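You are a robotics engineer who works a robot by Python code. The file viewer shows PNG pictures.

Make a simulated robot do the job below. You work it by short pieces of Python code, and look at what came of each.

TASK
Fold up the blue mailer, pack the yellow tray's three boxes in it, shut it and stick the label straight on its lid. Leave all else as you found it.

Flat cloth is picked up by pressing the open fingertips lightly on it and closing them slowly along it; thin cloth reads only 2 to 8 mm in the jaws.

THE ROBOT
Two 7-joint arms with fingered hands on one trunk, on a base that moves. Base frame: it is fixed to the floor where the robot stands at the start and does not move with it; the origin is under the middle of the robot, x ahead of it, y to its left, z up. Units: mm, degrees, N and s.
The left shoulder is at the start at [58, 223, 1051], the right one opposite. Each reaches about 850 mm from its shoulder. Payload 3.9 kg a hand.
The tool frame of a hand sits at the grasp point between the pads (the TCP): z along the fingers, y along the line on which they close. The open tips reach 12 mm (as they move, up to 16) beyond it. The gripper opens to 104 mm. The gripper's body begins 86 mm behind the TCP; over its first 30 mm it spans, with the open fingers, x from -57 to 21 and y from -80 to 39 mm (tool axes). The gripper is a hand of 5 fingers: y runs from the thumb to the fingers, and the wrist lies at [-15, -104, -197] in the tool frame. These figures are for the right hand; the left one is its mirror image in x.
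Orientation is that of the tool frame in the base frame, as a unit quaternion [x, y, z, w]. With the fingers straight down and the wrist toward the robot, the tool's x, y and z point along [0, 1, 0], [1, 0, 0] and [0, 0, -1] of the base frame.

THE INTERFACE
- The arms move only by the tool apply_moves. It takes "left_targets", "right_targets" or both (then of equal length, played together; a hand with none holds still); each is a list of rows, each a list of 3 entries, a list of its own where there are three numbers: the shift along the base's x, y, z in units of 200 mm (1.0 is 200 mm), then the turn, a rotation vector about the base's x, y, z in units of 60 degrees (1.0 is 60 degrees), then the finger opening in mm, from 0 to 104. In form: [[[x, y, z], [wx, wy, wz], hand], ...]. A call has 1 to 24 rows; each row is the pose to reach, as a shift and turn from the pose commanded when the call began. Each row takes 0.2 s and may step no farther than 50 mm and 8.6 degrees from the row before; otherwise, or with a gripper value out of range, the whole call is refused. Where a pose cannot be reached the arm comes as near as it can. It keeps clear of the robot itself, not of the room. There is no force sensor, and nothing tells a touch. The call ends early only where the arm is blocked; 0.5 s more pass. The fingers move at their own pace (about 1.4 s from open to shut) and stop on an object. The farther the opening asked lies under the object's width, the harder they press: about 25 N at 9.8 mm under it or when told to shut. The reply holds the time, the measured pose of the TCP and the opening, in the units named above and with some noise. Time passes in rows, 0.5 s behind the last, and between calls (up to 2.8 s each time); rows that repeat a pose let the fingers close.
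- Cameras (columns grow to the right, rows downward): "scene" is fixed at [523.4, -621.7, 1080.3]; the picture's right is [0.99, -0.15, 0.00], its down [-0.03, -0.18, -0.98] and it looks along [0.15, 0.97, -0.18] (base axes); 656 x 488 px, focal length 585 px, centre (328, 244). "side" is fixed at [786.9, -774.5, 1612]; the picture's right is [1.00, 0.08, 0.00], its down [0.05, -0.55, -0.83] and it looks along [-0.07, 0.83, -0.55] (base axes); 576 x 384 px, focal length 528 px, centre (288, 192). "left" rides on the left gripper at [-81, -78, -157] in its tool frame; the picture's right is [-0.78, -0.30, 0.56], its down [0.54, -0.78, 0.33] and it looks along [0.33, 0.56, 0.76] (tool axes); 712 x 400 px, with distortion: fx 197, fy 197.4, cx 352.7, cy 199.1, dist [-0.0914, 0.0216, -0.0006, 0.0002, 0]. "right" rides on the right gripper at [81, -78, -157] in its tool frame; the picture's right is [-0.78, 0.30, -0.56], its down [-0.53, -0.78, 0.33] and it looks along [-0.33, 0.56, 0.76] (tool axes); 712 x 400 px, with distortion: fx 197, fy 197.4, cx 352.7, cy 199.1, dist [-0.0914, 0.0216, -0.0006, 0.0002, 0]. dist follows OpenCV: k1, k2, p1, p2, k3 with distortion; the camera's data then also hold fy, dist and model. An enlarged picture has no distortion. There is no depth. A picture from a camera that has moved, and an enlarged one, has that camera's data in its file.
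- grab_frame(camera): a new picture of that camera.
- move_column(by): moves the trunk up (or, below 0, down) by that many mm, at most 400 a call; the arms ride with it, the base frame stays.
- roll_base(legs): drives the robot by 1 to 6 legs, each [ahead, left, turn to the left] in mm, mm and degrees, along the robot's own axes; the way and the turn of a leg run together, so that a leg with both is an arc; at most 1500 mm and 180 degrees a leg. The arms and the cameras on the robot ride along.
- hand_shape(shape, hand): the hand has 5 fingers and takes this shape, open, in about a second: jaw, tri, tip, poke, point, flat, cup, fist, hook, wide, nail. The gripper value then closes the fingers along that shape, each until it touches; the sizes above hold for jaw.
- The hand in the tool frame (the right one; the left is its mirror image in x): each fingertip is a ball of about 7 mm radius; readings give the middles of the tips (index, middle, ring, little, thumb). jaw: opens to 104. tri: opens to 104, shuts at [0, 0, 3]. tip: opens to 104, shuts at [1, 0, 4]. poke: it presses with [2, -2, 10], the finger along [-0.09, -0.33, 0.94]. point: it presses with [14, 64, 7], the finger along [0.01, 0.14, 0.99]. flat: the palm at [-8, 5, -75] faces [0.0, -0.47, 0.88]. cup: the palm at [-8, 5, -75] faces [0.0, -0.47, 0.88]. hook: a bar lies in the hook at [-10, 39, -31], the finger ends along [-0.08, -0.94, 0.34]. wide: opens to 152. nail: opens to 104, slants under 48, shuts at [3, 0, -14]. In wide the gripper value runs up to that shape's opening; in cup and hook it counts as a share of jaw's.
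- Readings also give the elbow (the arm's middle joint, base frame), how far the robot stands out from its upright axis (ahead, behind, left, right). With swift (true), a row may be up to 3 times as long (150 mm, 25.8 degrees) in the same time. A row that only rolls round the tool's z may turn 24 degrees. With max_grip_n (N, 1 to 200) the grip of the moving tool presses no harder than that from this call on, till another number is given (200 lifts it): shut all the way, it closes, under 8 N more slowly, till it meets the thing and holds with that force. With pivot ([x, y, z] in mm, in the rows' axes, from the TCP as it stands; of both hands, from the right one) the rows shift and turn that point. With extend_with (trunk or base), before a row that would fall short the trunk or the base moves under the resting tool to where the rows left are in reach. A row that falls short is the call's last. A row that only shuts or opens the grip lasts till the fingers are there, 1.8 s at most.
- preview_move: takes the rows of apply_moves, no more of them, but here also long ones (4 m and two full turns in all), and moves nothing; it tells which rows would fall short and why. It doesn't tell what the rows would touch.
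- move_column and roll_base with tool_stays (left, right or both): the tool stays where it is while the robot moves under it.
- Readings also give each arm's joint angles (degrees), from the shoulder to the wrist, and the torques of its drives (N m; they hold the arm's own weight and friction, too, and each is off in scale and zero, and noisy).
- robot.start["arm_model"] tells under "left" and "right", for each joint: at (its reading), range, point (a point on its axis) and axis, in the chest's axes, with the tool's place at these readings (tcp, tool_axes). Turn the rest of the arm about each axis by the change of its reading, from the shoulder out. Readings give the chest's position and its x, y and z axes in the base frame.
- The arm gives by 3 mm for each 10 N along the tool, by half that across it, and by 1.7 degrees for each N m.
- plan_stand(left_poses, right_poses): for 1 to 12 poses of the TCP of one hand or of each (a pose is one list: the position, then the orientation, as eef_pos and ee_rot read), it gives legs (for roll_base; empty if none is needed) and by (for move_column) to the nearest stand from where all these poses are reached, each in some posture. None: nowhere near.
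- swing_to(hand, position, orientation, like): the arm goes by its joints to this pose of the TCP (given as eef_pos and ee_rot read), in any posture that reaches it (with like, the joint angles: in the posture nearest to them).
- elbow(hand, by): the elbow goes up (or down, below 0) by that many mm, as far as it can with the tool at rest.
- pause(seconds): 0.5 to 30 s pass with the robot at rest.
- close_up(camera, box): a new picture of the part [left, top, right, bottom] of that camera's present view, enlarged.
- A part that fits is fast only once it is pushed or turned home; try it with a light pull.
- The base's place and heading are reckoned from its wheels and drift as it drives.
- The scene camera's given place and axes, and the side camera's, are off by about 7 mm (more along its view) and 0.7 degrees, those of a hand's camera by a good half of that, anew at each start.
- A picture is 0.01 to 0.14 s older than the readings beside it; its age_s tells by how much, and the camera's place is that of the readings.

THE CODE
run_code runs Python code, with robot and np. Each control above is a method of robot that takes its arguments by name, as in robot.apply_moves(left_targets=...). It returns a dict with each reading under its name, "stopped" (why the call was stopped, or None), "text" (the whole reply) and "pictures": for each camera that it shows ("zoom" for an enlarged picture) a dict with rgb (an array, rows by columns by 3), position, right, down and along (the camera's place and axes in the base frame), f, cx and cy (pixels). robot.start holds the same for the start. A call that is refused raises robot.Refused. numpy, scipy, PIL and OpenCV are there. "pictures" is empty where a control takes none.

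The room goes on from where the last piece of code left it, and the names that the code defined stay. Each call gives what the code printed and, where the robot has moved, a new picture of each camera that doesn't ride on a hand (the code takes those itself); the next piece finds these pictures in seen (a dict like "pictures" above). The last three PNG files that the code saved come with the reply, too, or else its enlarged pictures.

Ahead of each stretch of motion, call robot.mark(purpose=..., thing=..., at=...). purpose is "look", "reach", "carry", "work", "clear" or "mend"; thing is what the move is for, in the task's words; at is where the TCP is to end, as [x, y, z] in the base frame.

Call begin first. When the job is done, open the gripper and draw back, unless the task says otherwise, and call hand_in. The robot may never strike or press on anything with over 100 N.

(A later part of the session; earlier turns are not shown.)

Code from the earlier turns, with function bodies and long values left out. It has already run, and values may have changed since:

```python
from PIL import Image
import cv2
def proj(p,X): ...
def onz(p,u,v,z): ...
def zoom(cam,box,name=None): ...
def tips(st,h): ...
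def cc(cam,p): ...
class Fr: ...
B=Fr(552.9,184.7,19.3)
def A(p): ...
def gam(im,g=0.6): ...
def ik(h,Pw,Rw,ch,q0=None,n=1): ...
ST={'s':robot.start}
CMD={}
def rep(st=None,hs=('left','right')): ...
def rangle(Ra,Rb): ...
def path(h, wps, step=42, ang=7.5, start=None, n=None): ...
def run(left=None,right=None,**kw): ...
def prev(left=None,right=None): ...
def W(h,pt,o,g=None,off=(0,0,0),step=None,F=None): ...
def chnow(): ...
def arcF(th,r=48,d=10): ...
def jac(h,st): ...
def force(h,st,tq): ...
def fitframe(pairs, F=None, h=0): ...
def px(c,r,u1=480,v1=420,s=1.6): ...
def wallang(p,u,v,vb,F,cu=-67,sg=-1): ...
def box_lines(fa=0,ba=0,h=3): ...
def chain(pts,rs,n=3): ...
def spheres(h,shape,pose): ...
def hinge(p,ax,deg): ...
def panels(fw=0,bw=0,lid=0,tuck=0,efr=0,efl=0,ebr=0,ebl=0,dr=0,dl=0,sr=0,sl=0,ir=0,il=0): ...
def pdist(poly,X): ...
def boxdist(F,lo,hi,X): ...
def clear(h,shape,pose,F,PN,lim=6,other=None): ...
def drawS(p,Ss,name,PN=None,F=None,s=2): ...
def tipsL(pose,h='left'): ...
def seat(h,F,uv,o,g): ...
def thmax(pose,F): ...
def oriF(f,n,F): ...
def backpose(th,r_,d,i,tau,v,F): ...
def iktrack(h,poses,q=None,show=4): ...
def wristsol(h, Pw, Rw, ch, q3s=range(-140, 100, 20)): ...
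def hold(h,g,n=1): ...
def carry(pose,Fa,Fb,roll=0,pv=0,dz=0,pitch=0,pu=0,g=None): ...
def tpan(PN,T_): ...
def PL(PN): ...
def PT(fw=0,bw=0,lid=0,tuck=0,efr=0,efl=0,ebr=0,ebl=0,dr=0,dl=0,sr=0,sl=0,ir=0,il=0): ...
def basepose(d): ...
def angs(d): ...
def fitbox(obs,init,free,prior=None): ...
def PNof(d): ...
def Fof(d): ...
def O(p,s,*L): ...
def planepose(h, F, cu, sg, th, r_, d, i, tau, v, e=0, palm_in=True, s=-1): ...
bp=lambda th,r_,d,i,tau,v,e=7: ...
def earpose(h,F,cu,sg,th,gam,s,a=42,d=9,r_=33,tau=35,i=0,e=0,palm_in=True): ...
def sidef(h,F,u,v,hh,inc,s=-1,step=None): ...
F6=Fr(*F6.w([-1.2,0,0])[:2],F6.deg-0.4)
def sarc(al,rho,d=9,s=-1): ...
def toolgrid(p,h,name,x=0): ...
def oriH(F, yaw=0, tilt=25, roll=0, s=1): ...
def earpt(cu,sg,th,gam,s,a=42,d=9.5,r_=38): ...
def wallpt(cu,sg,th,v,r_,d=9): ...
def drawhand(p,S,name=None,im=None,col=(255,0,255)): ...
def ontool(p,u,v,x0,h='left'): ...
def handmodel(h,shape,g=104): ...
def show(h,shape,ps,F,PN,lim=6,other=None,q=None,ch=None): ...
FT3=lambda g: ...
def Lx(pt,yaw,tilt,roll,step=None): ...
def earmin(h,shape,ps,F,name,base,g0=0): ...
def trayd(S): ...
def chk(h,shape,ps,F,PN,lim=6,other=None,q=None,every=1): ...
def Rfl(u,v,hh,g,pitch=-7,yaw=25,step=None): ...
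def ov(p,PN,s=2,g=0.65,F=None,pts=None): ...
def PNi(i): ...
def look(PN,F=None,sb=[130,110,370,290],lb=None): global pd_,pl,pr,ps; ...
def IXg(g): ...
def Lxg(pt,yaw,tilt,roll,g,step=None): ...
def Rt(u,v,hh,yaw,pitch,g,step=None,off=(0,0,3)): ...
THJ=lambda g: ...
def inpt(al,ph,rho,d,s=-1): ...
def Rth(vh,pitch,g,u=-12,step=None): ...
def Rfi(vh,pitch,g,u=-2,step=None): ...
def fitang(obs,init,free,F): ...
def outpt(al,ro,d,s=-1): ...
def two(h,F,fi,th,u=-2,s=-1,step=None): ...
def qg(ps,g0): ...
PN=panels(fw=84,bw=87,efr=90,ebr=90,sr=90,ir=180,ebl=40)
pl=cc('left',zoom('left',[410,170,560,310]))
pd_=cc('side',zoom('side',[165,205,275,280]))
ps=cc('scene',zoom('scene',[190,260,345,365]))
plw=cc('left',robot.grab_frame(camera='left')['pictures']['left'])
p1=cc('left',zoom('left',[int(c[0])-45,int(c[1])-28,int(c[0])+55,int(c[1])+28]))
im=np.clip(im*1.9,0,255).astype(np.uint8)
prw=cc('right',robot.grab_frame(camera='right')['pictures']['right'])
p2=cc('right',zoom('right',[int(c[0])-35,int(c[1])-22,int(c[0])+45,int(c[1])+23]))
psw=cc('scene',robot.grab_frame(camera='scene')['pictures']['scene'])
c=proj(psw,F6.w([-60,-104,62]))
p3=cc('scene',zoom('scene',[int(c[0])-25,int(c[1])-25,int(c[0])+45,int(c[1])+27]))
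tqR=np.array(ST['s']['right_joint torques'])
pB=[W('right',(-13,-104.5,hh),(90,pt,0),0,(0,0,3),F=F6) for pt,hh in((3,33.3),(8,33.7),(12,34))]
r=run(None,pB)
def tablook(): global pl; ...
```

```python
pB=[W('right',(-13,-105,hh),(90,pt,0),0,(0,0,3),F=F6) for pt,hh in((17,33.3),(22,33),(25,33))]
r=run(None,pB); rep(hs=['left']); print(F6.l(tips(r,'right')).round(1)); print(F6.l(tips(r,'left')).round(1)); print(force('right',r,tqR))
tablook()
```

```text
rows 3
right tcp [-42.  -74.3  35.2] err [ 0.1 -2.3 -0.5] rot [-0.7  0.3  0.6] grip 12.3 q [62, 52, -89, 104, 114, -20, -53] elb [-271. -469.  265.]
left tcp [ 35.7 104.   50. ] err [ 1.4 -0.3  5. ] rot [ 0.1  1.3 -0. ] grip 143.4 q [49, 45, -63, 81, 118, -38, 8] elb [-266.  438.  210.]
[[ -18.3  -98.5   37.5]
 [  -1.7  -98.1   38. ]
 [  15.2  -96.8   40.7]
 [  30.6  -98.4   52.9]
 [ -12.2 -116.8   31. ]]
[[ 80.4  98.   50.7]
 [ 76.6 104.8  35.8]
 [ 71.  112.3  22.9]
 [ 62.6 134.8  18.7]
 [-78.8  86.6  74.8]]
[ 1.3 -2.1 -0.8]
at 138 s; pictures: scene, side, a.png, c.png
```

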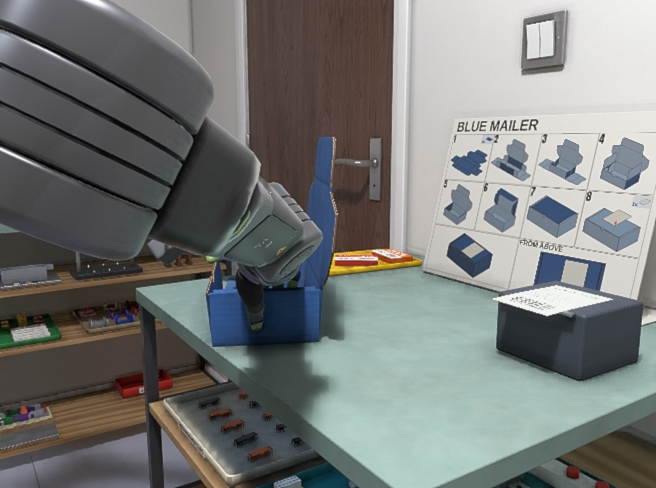

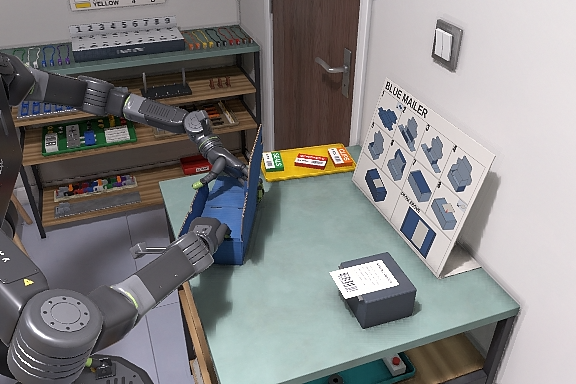

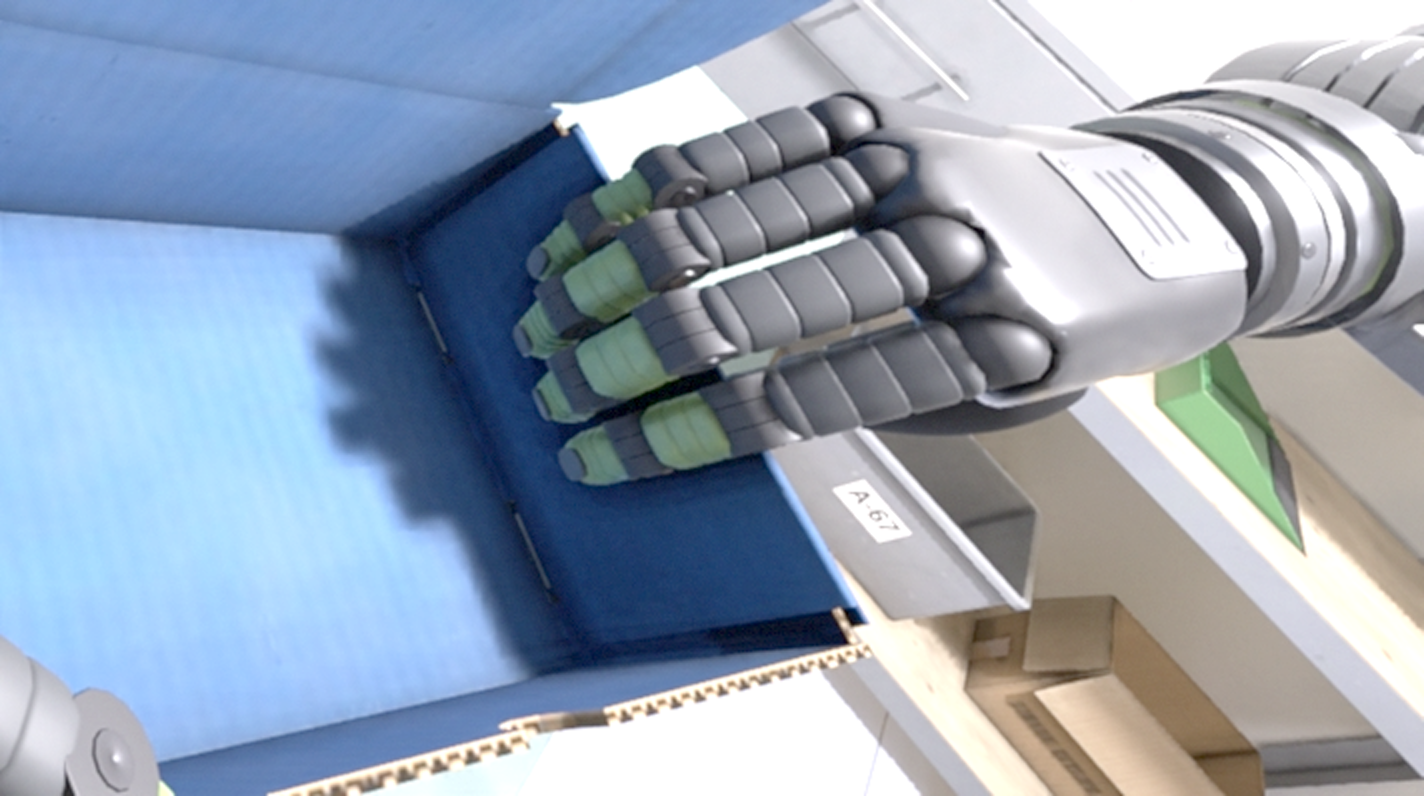

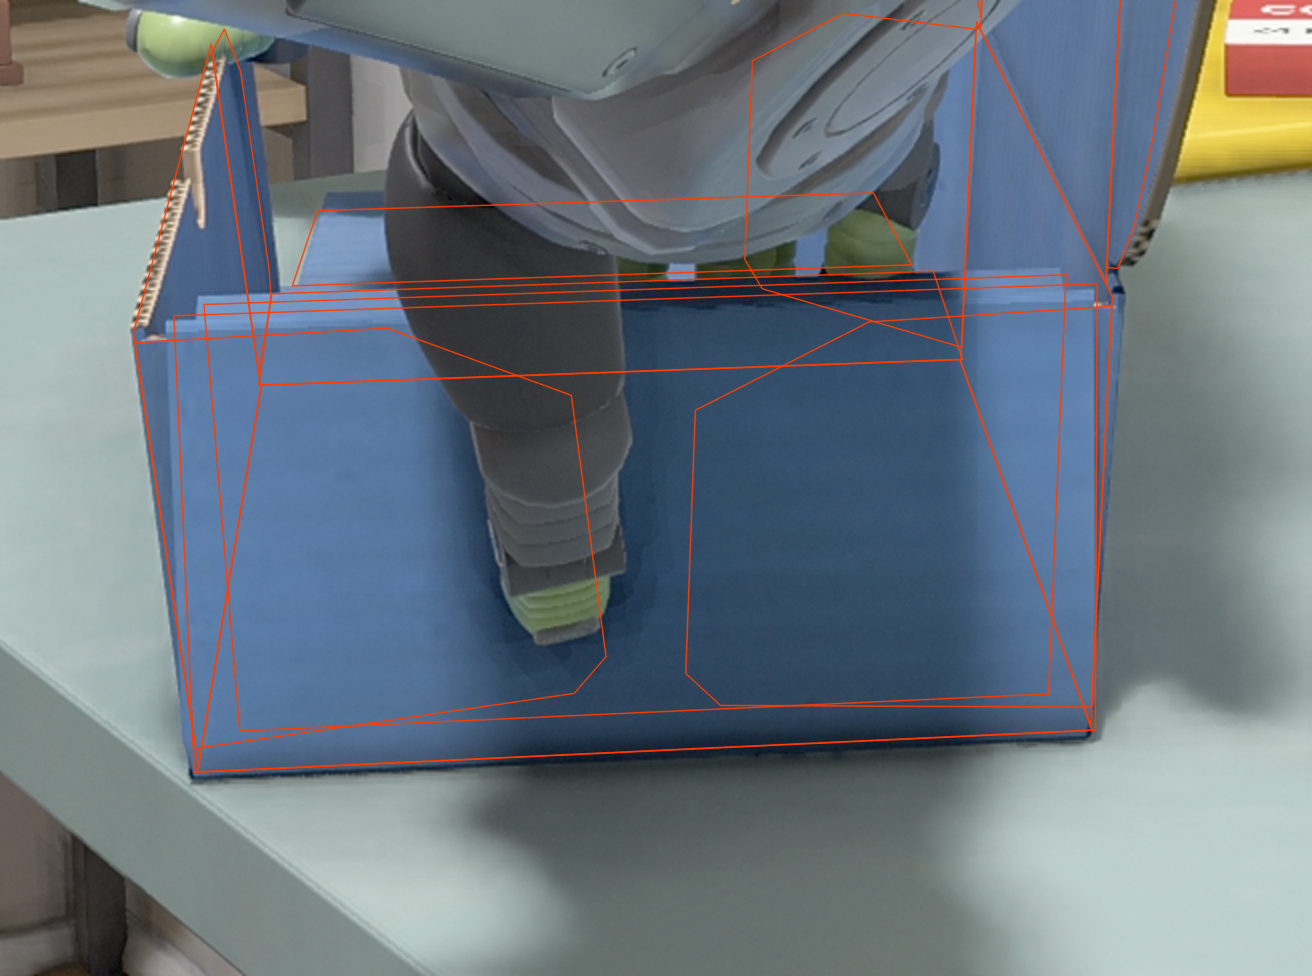

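```python
def tabzoom(name,pt=[-35,-98,6],F=None,cam='left',w=30):
    F=F or F6
    p=cc(cam,robot.grab_frame(camera=cam)['pictures'][cam]); c=proj(p,F.w(pt))
    p1=cc(cam,zoom(cam,[int(c[0])-w,int(c[1])-int(w*.56),int(c[0])+w,int(c[1])+int(w*.56)])); im=A(p1).astype(float); im=np.clip(im*(200/np.percentile(im,90)),0,255).astype(np.uint8)
    im=gam(im,0.7)
    if name: Image.fromarray(im).save(name)
    return im
i0=tabzoom(None)
pB=[W('right',(-13,-105.5,hh),(90,pt,0),0,(0,0,3),F=F6) for pt,hh in((18,31.5),(11,30),(4,28.5),(-3,27),(-8,26))]
r=run(None,pB); print([l for l in r['text'].split('\n') if not l.startswith(('left_','right_'))]); rep(hs=['left']); print(F6.l(tips(r,'right')).round(1)); print(force('right',r,tqR))
tablook(); i1=tabzoom(None); Image.fromarray(np.vstack([i0,i1])).save('b.png')
```

```text
rows 5
right tcp [-41.1 -70.4  33.2] err [0.7 0.5 4.2] rot [ 0.4 -0.4 -0. ] grip 12.0 q [92, 35, -114, 102, 88, -37, -4] elb [-179. -398.  366.]
['time_s: 139.9', "right joints allow a turn about the tool's z of: [170.0, -160.0]", 'trunk travel left (down, up): [-304.0, 87.0]', 'robot x, y, heading: [106.8, 26.5, 18.9]', 'stands out: [608.0, 365.0, 519.0, 470.0]', 'chest position: [85.9, 20.2, 1190.8]', 'chest axes: [[0.9457, 0.324, -0.028], [-0.3241, 0.946, -0.0001], [0.0264, 0.0091, 0.9996]]']
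left tcp [ 35.5 104.   50.1] err [ 1.2 -0.3  5.1] rot [-0.1  1.4 -0. ] grip 143.4 q [49, 45, -63, 81, 118, -38, 8] elb [-266.  438.  210.]
[[ -18.8  -97.2   30. ]
 [  -2.6  -95.7   30.7]
 [  14.   -95.    34.4]
 [  29.3  -92.3   44. ]
 [ -13.5 -114.6   33.5]]
[-1.1 -5.  10.8]
at 140 s; pictures: scene, side, a.png, c.png, b.png
```

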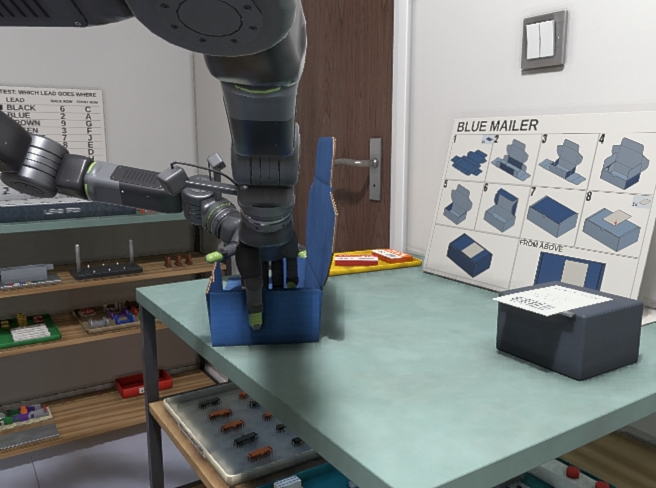

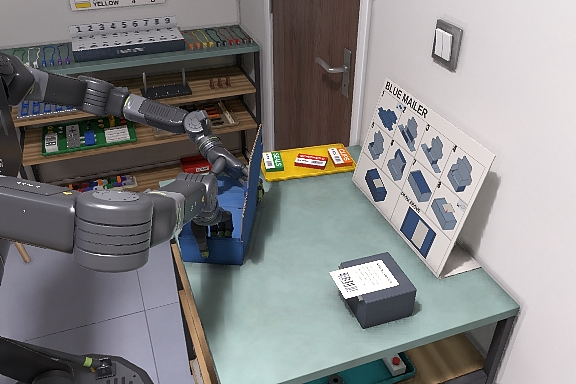

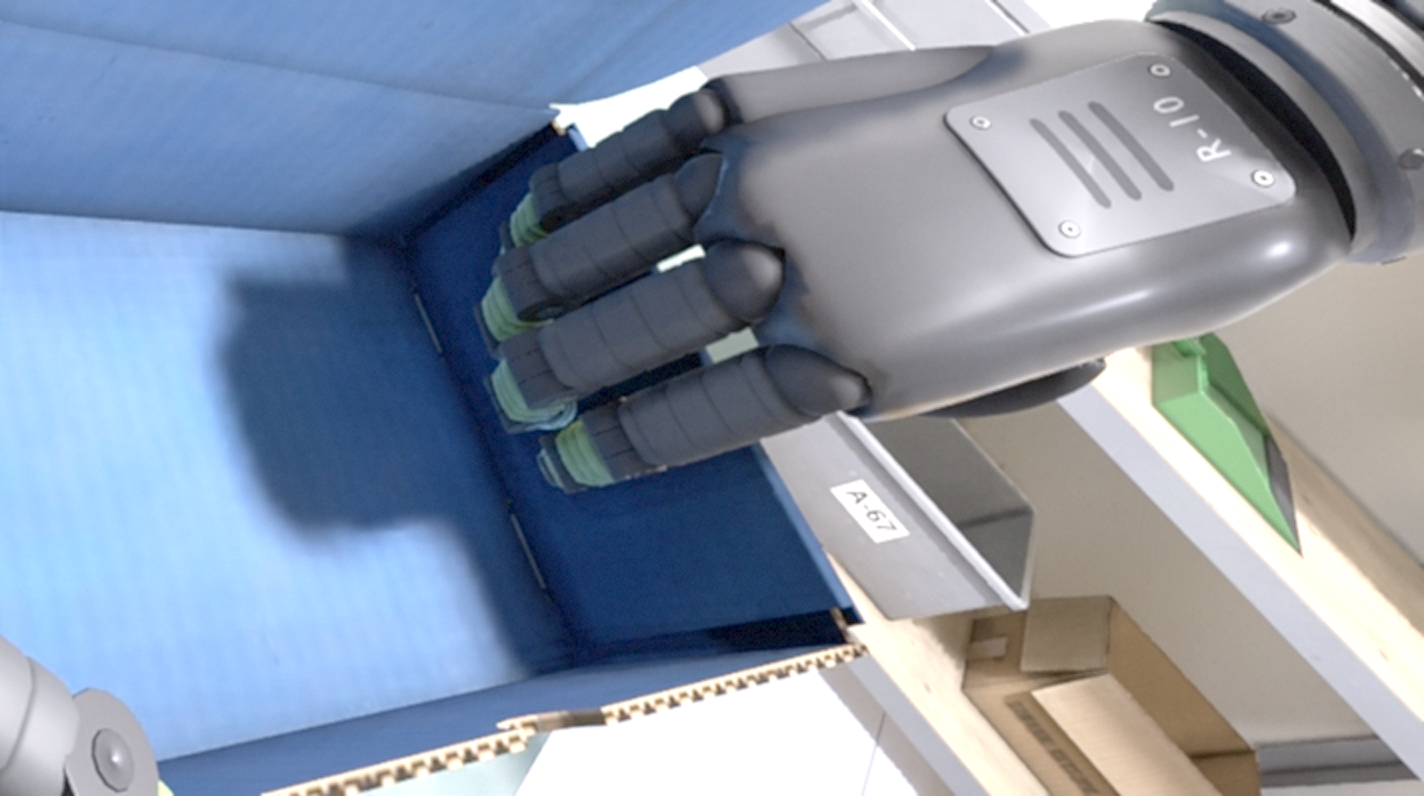

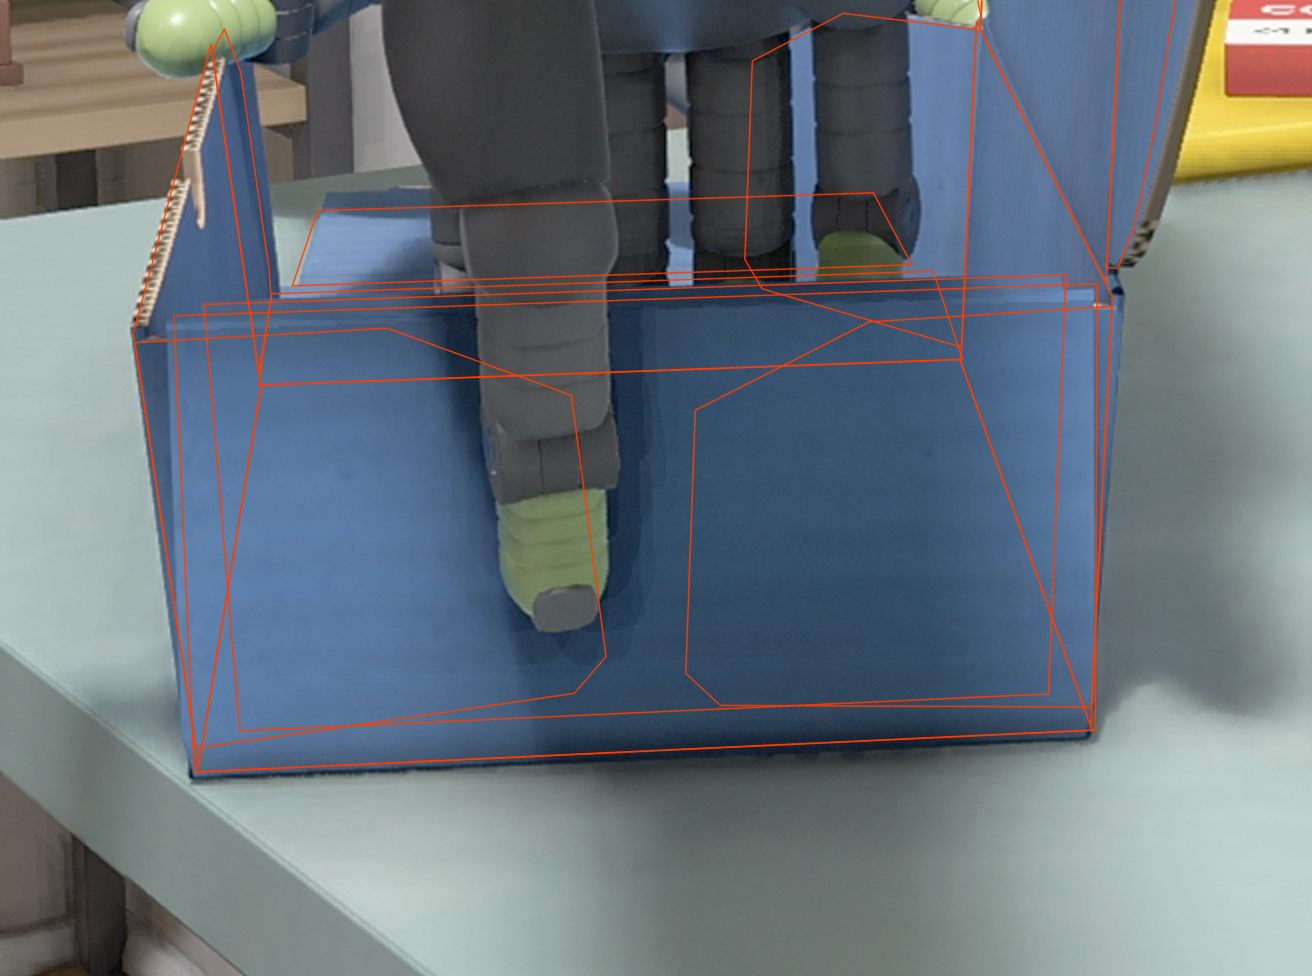

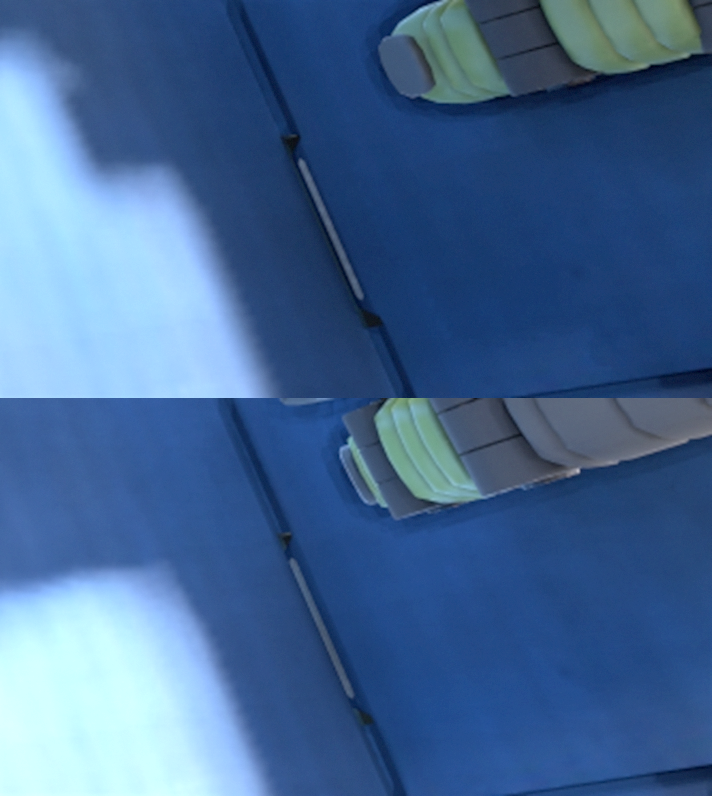

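```python
pB=[W('right',(-13,-105.5,hh),(90,pt,0),0,(0,0,3),F=F6) for pt,hh in((-10,23),(-12,20),(-14,17))]
r=run(None,pB); rep(hs=['left']); print(F6.l(tips(r,'right')).round(1)); print(force('right',r,tqR))
tablook(); i2=tabzoom(None); Image.fromarray(np.vstack([i1,i2])).save('b.png')
```

```text
rows 3
right tcp [-40.4 -69.8  31. ] err [ 1.2  0.8 11.1] rot [ 0.5 -0.5  0. ] grip 11.6 q [93, 31, -115, 99, 89, -42, -3] elb [-167. -376.  371.]
left tcp [ 35.4 105.6  48.7] err [1.1 1.3 3.7] rot [-0.1  1.2  0.1] grip 143.5 q [49, 45, -63, 81, 118, -38, 8] elb [-266.  438.  210.]
[[ -18.6  -96.9   27.8]
 [  -2.3  -95.8   27.4]
 [  15.3  -95.5   30.8]
 [  30.1  -90.8   40.1]
 [ -12.4 -115.3   31.7]]
[-3.5 -6.4 22.8]
at 141 s; pictures: scene, side, a.png, c.png, b.png
```

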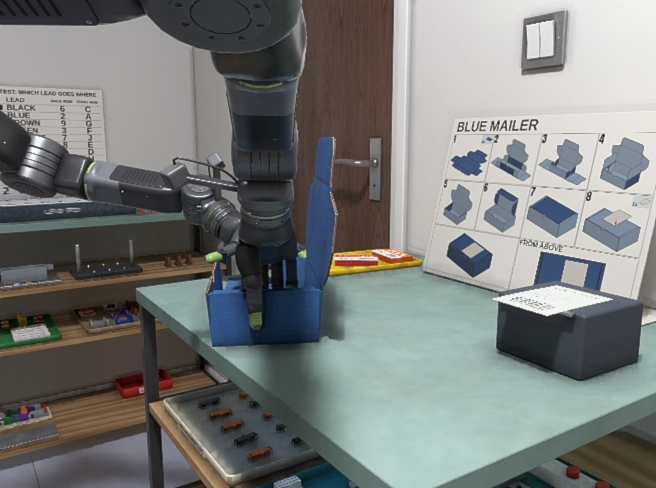

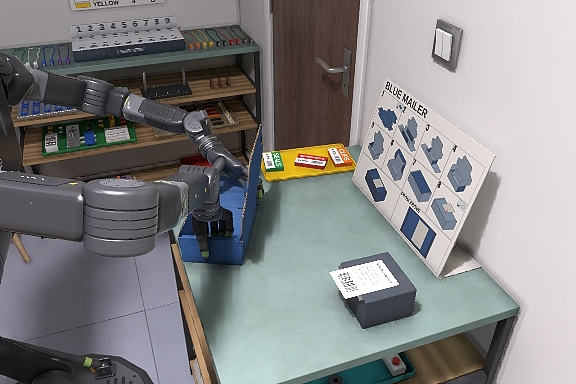

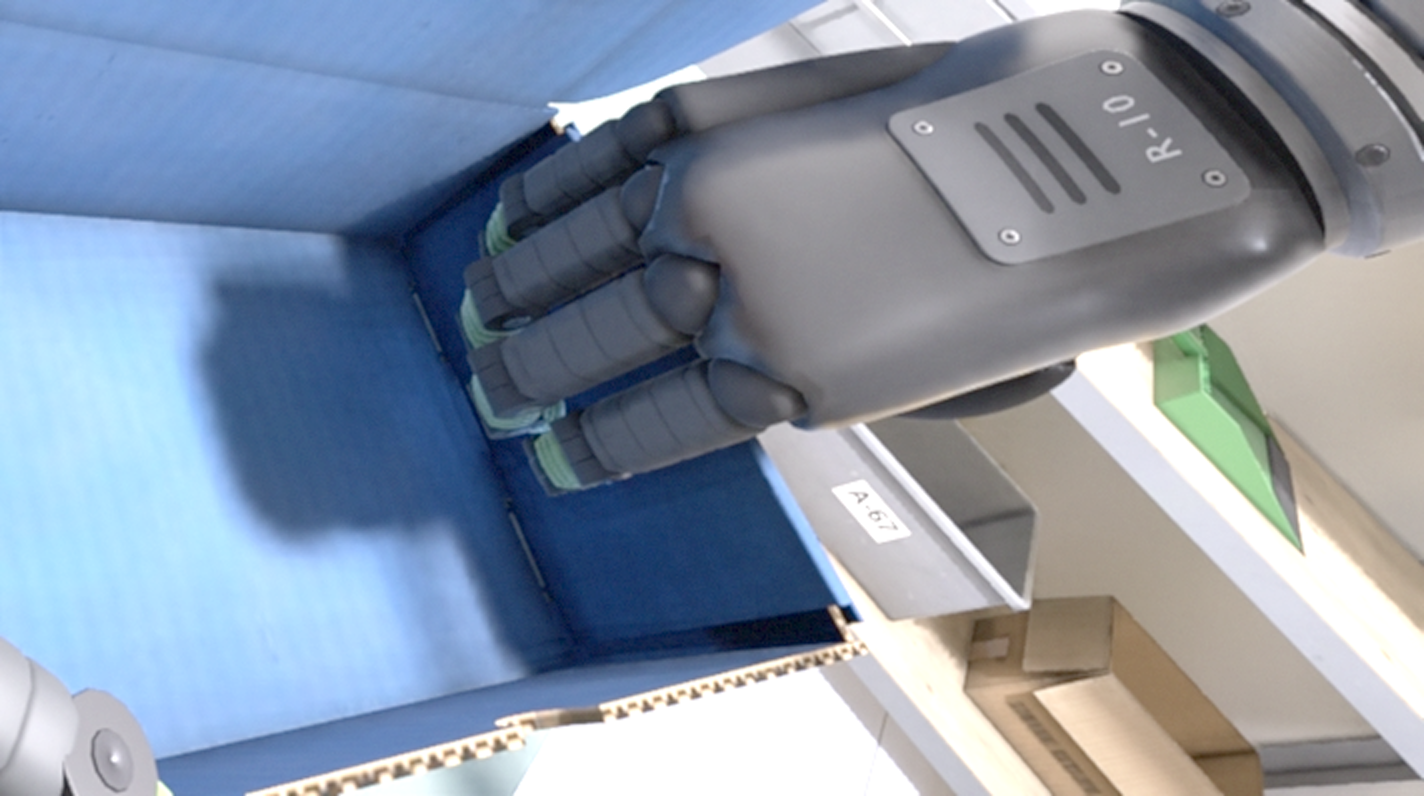

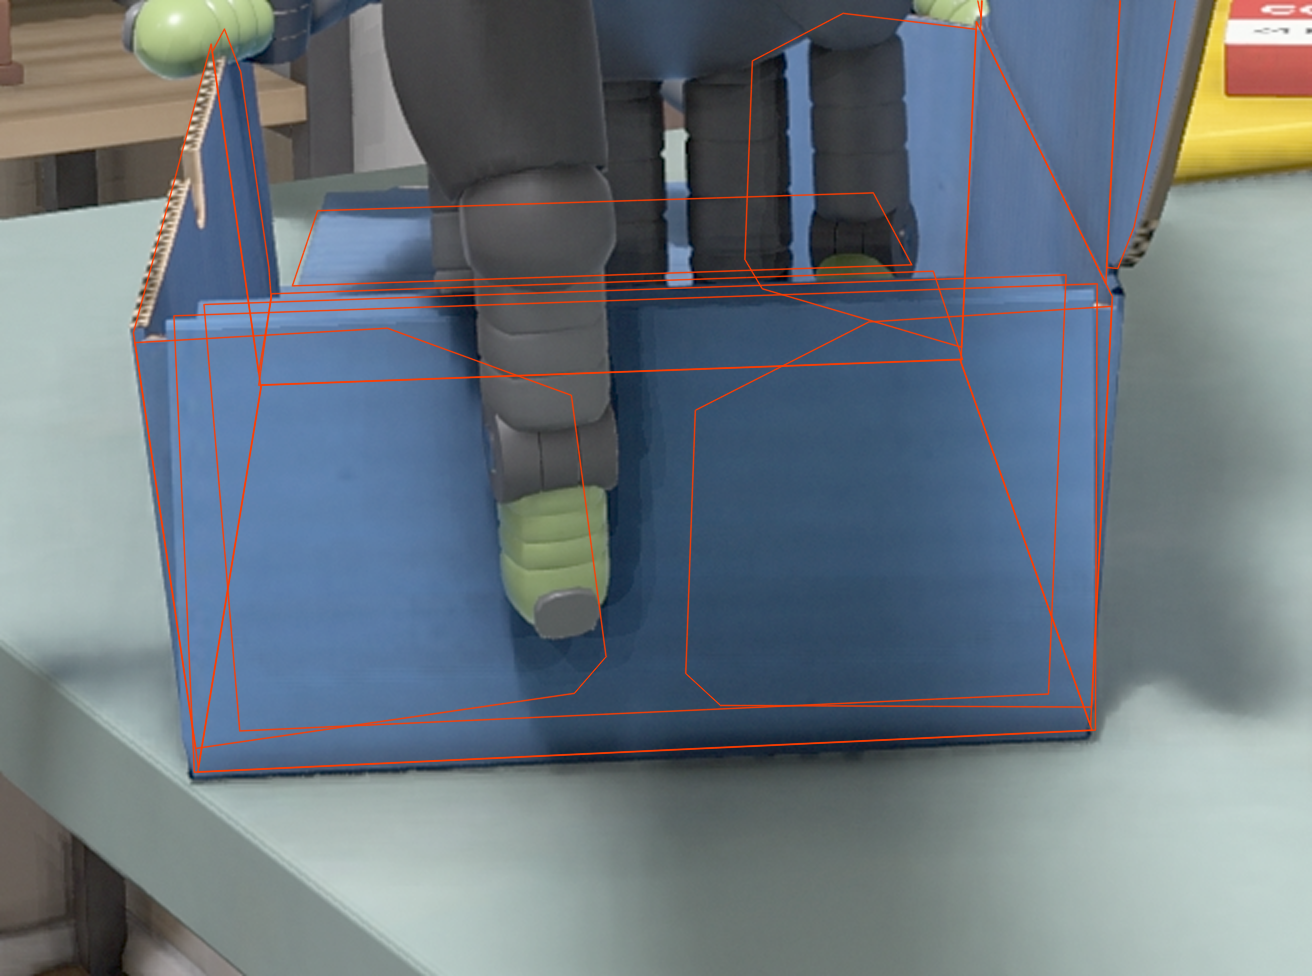

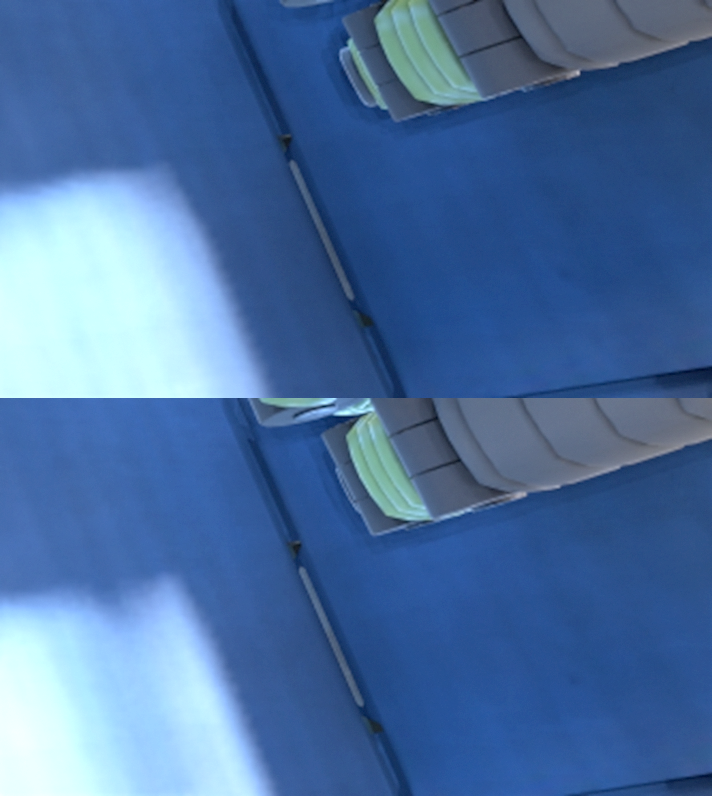

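```python
def zat(cam,pt,w,F=None,asp=.56,g=0.6,PN=None,s=2):
    F=F or F6
    p=cc(cam,robot.grab_frame(camera=cam)['pictures'][cam]); c=proj(p,F.w(pt)); asp=p['rgb'].shape[0]/p['rgb'].shape[1]
    p1=cc(cam,zoom(cam,[int(c[0])-w,int(c[1])-int(w*asp),int(c[0])+w,int(c[1])+int(w*asp)]))
    return p1,ov(p1,PN or {},s=s,g=g,F=F)
p1,im=zat('right',[-62,-104,68],26); Image.fromarray(im).save('a.png')
p2,im=zat('scene',[-55,-106,66],22); Image.fromarray(im).save('b.png')
p3,im=zat('scene',[58,-106,66],22); Image.fromarray(im).save('c.png')
```

```text
at 141 s; pictures: a.png, b.png, c.png
```

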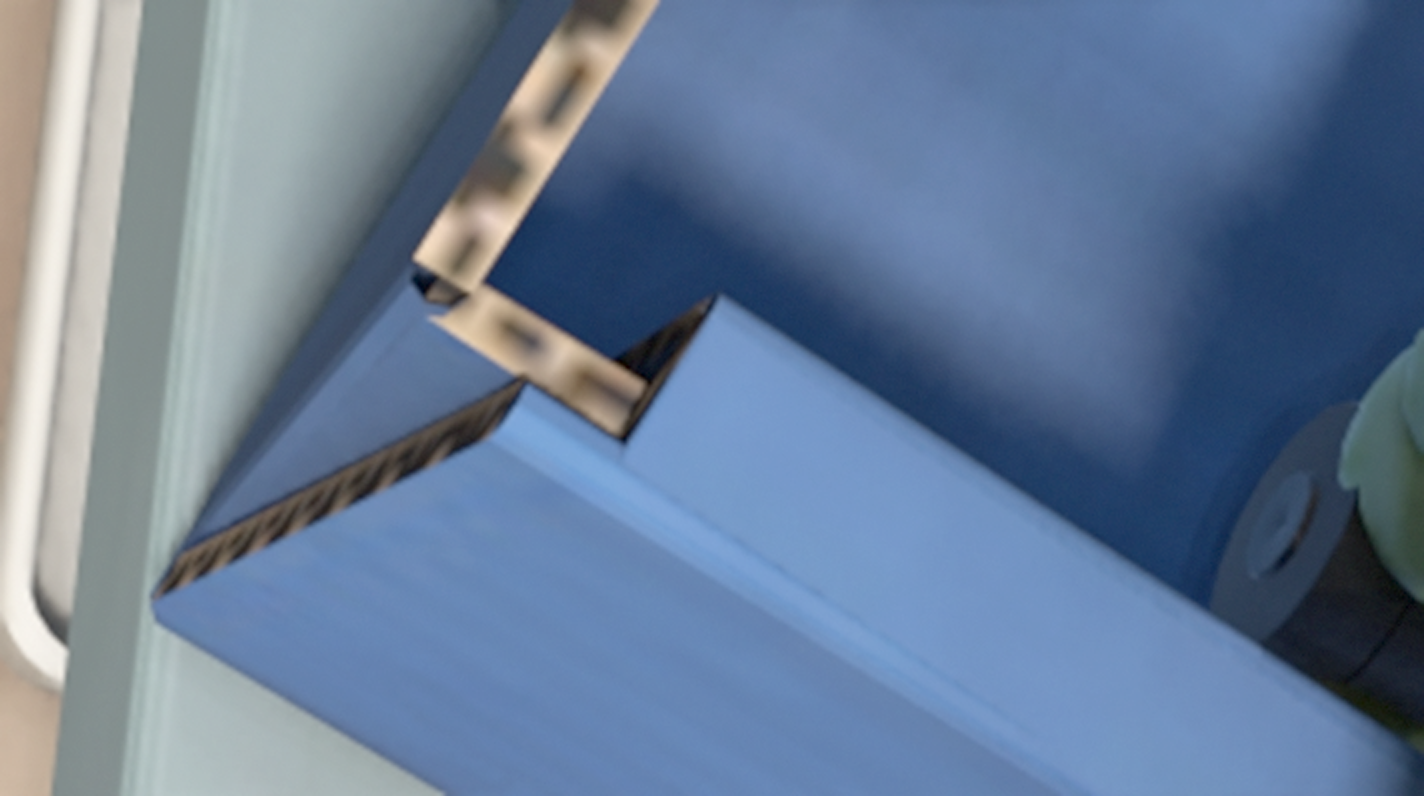

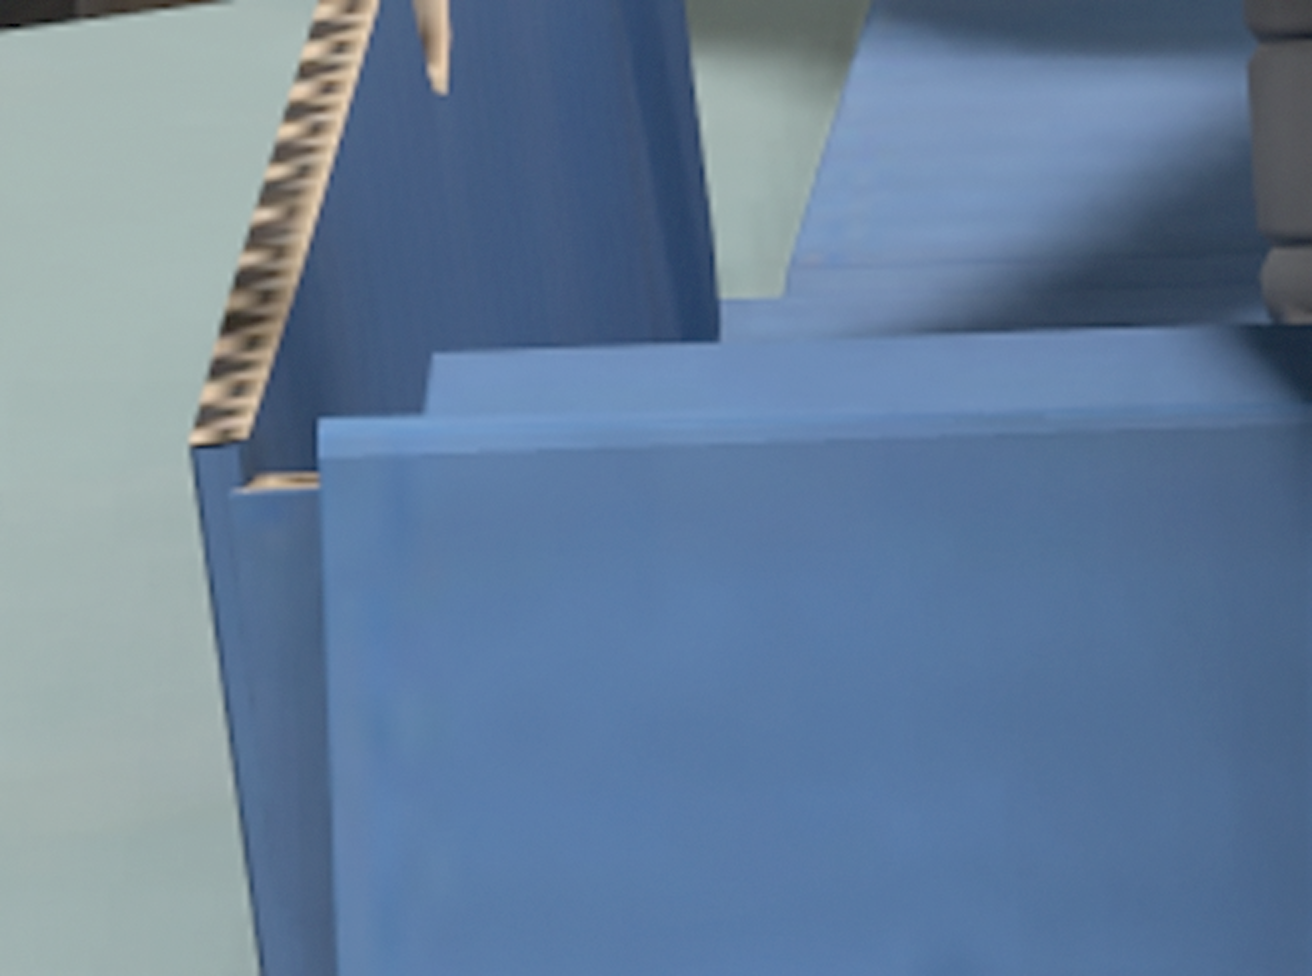

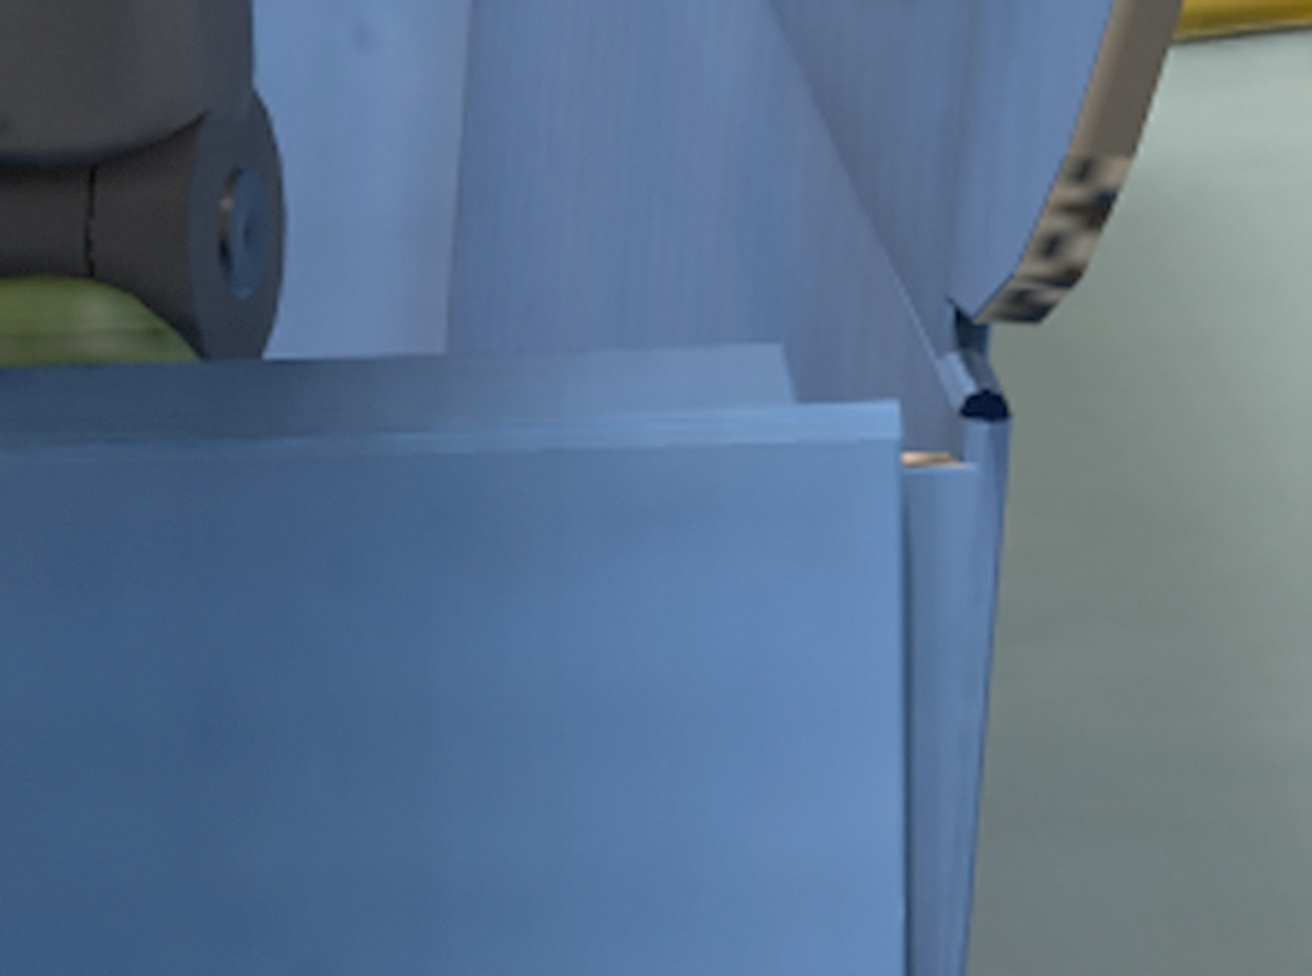

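```python
def FB(u,v,yaw): return Fr(*B.w([u,v,0])[:2],B.deg+yaw)
def Fmix(a,b,t):
    pa,pb=B.l(a.w([0,0,0])),B.l(b.w([0,0,0])); p=pa+(pb-pa)*t; return FB(p[0],p[1],a.deg+(b.deg-a.deg)*t-B.deg)
def inF(pose,Fa,Fb): return (Fb.w(Fa.l(pose[0])),Fb.R@Fa.R.T@pose[1],pose[2])
F7=FB(-28,10,26)
def Lt(u,v,hh,yaw,pitch,g,roll=0,step=None,F=None,off=(0,0,3)): return W('left',(u,v,hh),(yaw,pitch,roll),g,off,F=F or F6,step=step)
wp=[Lxg((81,96,49),4,31,-14,152,step=8),Lxg((88,135,72),4,36,-15,152,step=30),Lt(-8,190,112,0,0,125,roll=-28),Lt(-20,176,100,0,0,100,roll=-8)]
pL0=path('left',wp); n=len(pL0); k0=4
print(n,[ (i,clear('left','wide',p_,F6,panels(fw=86,bw=86,efr=90,ebr=90,sr=90,ir=180,ebl=42),5)) for i,p_ in enumerate(pL0)])
gR=lambda hh:W('right',(-13,-105.5,hh),(90,-14,0),0,(0,0,3),F=F6)
sm=lambda t:np.clip(t,0,1)**2*(3-2*np.clip(t,0,1))
N=max(n,k0+10); pL=[];pR=[]
for i in range(N):
    t=np.clip((i-k0+1)/(N-k0),0,1); t=0.5*t+0.5*sm(t); Fi=Fmix(F6,F7,t)
    pL.append(inF(pL0[min(i,n-1)],F6,Fi)); pR.append(inF(gR(np.interp(i,[0,k0-1,N-2,N-1],[18,28.5,28.5,27])),F6,Fi))
def steps(ps,h): 
    P=[CMD[h]]+list(ps); return max(np.linalg.norm(P[i+1][0]-P[i][0]) for i in range(len(ps))),max(rangle(P[i+1][1],P[i][1]) for i in range(len(ps)))
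print(N,steps(pL,'left'),steps(pR,'right'),[round(trayd(spheres('left','wide',p_))) for p_ in pL])
print((F6.R.T@pL0[-1][1]).T.round(2))
iktrack('left',pL); iktrack('right',pR); prev(pL,pR)
```

```text
10 [(0, ['index-back:-2', 'index-ebl:-2', 'index-dustl:4', 'middle-back:-2', 'middle-ebl:-2', 'ring-back:1', 'ring-ebl:1', 'little-ebl:4', 'thumb-front:-3', 'thumb-efl:5']), (1, ['index-back:1', 'index-ebl:1', 'index-dustl:-0', 'middle-back:-0', 'middle-ebl:-0', 'ring-ebl:5']), (2, []), (3, []), (4, []), (5, []), (6, []), (7, []), (8, []), (9, [])]
14 (np.float64(35.32664866842016), np.float64(9.356857739766866)) (np.float64(6.818455768157097), np.float64(5.656058022597488)) [65, 63, 41, 39, 56, 74, 96, 118, 145, 170, 189, 206, 220, 230]
[[-0.   1.  -0.1]
 [ 1.   0.   0. ]
 [ 0.  -0.1 -1. ]]
   0 [ 37.  36. -39.  81.  96. -54.  19.] 0.0 [-285.  406.  161.]
   4 [ 46.  47. -42.  86.  90. -59.  23.] 0.0 [-279.  450.  217.]
   8 [ 56.  65. -65. 126.  46. -64.  72.] 0.0 [-321.  509.  289.]
   12 [ 79.  52. -96. 141.  36. -95. 116.] 0.0 [-241.  465.  323.]
   13 [  82.   48. -100.  142.   37.  -98.  123.] 0.0 [-226.  453.  332.]
   0 [ 66.  33. -80.  98.  72. -66.  -8.] 0.0 [-201. -386.  250.]
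   4 [ 68.  33. -80.  97.  75. -67. -12.] 0.0 [-198. -388.  259.]
   8 [ 70.  31. -80.  88.  86. -70. -41.] 0.0 [-189. -378.  265.]
   12 [ 73.  26. -82.  76.  95. -76. -67.] 0.0 [-172. -351.  276.]
   13 [ 73.  25. -82.  75.  96. -77. -70.] 0.0 [-169. -346.  277.]
rows 14 every row is in reach
left fingertips at the last pose, as now bent (base frame): [[441.0, 348.0, 934.0], [429.0, 359.0, 929.0], [416.0, 367.0, 927.0], [398.0, 376.0, 944.0], [330.0, 232.0, 937.0]]
right fingertips at the last pose, as now bent (base frame): [[579.0, 102.0, 847.0], [590.0, 114.0, 847.0], [601.0, 127.0, 850.0], [609.0, 140.0, 859.0], [597.0, 93.0, 851.0]]
at 141 s; pictures: scene, side
```

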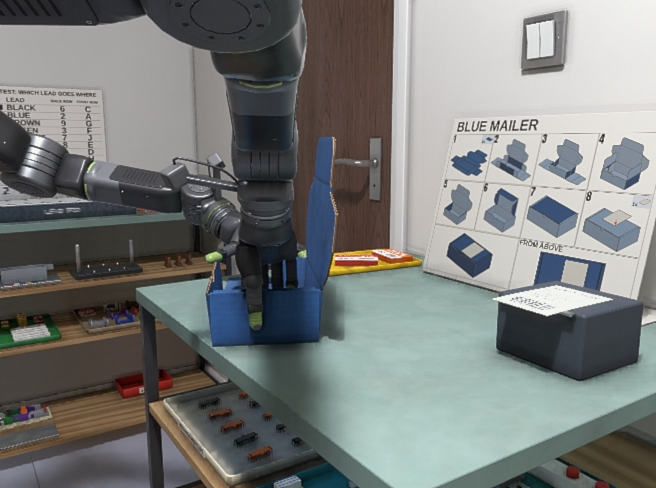

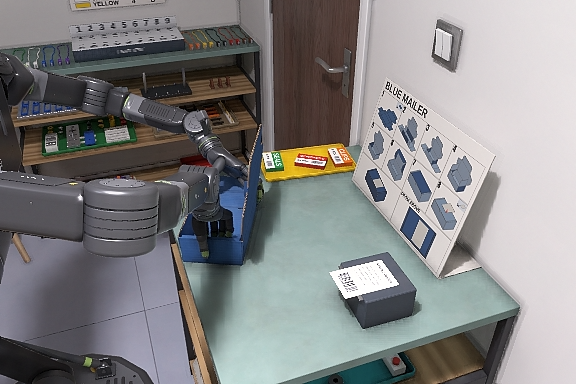

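```python
F7=FB(-24,10,25)
for yaw,pit in((0,0),(-12,0),(-12,-6)):
    q=np.array([79,52,-96,135,36,-95,116.])
    for pt in((-20,165,95),(-20,150,45),(0,112,45),(-3,62,45)):
        ps_=Lt(*pt,yaw,pit,60,F=F7); q,e,el=ik('left',ps_[0],ps_[1],chnow(),q); print(yaw,pit,pt,q.round(0),round(e,1),el.round(0))
for pt,pit in(((-35,240,-8),50),((-20,190,100),40),((-13,60,85),33)):
    ps_=W('left',pt,(-90,pit,0),56,THJ(56),F=F7); q,e,el=ik('left',ps_[0],ps_[1],chnow(),np.array([30,40,-30,100,100,-50,-30.])); print(pt,q.round(0),round(e,1),el.round(0))
wp=[Lxg((81,96,49),4,31,-14,152,step=8),Lxg((88,135,72),4,36,-15,152,step=30),Lt(-14,186,112,-8,0,128,roll=-28,F=Fmix(F6,F7,0.35)),Lt(-20,168,98,-12,-3,100,roll=-6,F=F7)]
pL=path('left',wp,ang=7); N=max(len(pL),15); pL=path('left',wp,ang=7,n=N); k0=5; pR=[]
PNl=panels(fw=86,bw=86,efr=90,ebr=90,sr=90,ir=180,ebl=42)
for i in range(N):
    t=np.clip((i-k0+1)/(N-k0),0,1); t=0.5*t+0.5*sm(t); Fi=Fmix(F6,F7,t)
    pR.append(inF(gR(np.interp(i,[0,k0-1,N-2,N-1],[18,28.5,28.5,27])),F6,Fi)); print(i,clear('left','wide',pL[i],Fi,PNl,12),round(trayd(spheres('left','wide',pL[i]))))
print(N,steps(pL,'left'),steps(pR,'right')); prev(pL,pR)
```

```text
0 0 (-20, 165, 95) [  93.   39. -110.  136.   47.  -97.  125.] 0.0 [-189.  413.  373.]
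0 0 (-20, 150, 45) [  80.   37. -106.  130.   36.  -99.  123.] 0.0 [-189.  402.  311.]
0 0 (0, 112, 45) [  82.   32. -105.  122.   40.  -96.  121.] 0.0 [-171.  375.  318.]
0 0 (-3, 62, 45) [  84.   22. -107.  114.   44.  -95.  123.] 0.0 [-148.  326.  328.]
-12 0 (-20, 165, 95) [  85.   46. -102.  138.   39.  -94.  108.] 0.0 [-214.  442.  342.]
-12 0 (-20, 150, 45) [ 71.  43. -97. 132.  29. -95. 105.] 0.0 [-219.  430.  280.]
-12 0 (0, 112, 45) [ 74.  37. -98. 125.  32. -92. 105.] 0.0 [-194.  402.  289.]
-12 0 (-3, 62, 45) [  79.   27. -101.  117.   36.  -92.  108.] 0.0 [-164.  354.  302.]
-12 -6 (-20, 165, 95) [  87.   47. -101.  135.   48.  -90.  105.] 0.0 [-217.  446.  350.]
-12 -6 (-20, 150, 45) [ 75.  44. -97. 130.  38. -90. 103.] 0.0 [-216.  432.  297.]
-12 -6 (0, 112, 45) [ 77.  38. -98. 122.  41. -88. 102.] 0.0 [-192.  404.  303.]
-12 -6 (-3, 62, 45) [  81.   28. -100.  114.   44.  -87.  105.] 0.0 [-163.  357.  312.]
(-35, 240, -8) [-18.  30.   8. 104. 119. -64. -92.] 0.0 [-528.  390.  100.]
(-20, 190, 100) [ -4.  38.   3. 122.  98. -57. -53.] 0.0 [-462.  423.  112.]
(-13, 60, 85) [ 28.  41. -40. 115.  76. -38. -26.] 0.0 [-325.  427.  152.]
0 ['index-back:-2', 'index-lid:8', 'index-ebl:-2', 'index-dustl:4', 'middle-back:-3', 'middle-ebl:-3', 'ring-floor:11', 'ring-back:1', 'ring-ebl:1', 'ring-outl:10', 'little-ebl:4', 'little-outl:7', 'little-table:10', 'thumb-front:-6', 'thumb-efl:3'] 65
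1 ['index-back:-1', 'index-lid:8', 'index-ebl:-1', 'index-dustl:2', 'middle-back:-2', 'middle-ebl:-2', 'ring-back:2', 'ring-ebl:1', 'little-ebl:4', 'little-outl:10', 'thumb-front:7'] 65
2 ['index-back:7', 'index-ebl:7', 'index-dustl:4', 'middle-back:11', 'middle-ebl:10'] 53
3 [] 39
4 ['index-dustl:9'] 42
5 ['index-dustl:11'] 58
6 [] 73
7 [] 91
8 [] 108
9 ['index-dustl:9'] 121
10 ['index-dustl:6'] 136
11 ['index-dustl:2'] 155
12 ['index-dustl:-1'] 174
13 ['index-dustl:5', 'middle-dustl:12'] 195
14 [] 218
15 (np.float64(29.344052774299), np.float64(5.647785103989034)) (np.float64(7.07535389463685), np.float64(5.53205802259749))
rows 15 every row is in reach
left fingertips at the last pose, as now bent (base frame): [[464.0, 332.0, 928.0], [455.0, 345.0, 924.0], [444.0, 356.0, 922.0], [429.0, 368.0, 940.0], [330.0, 244.0, 939.0]]
right fingertips at the last pose, as now bent (base frame): [[582.0, 102.0, 847.0], [592.0, 114.0, 847.0], [604.0, 127.0, 850.0], [612.0, 140.0, 859.0], [599.0, 93.0, 851.0]]
at 141 s; pictures: scene, side
```

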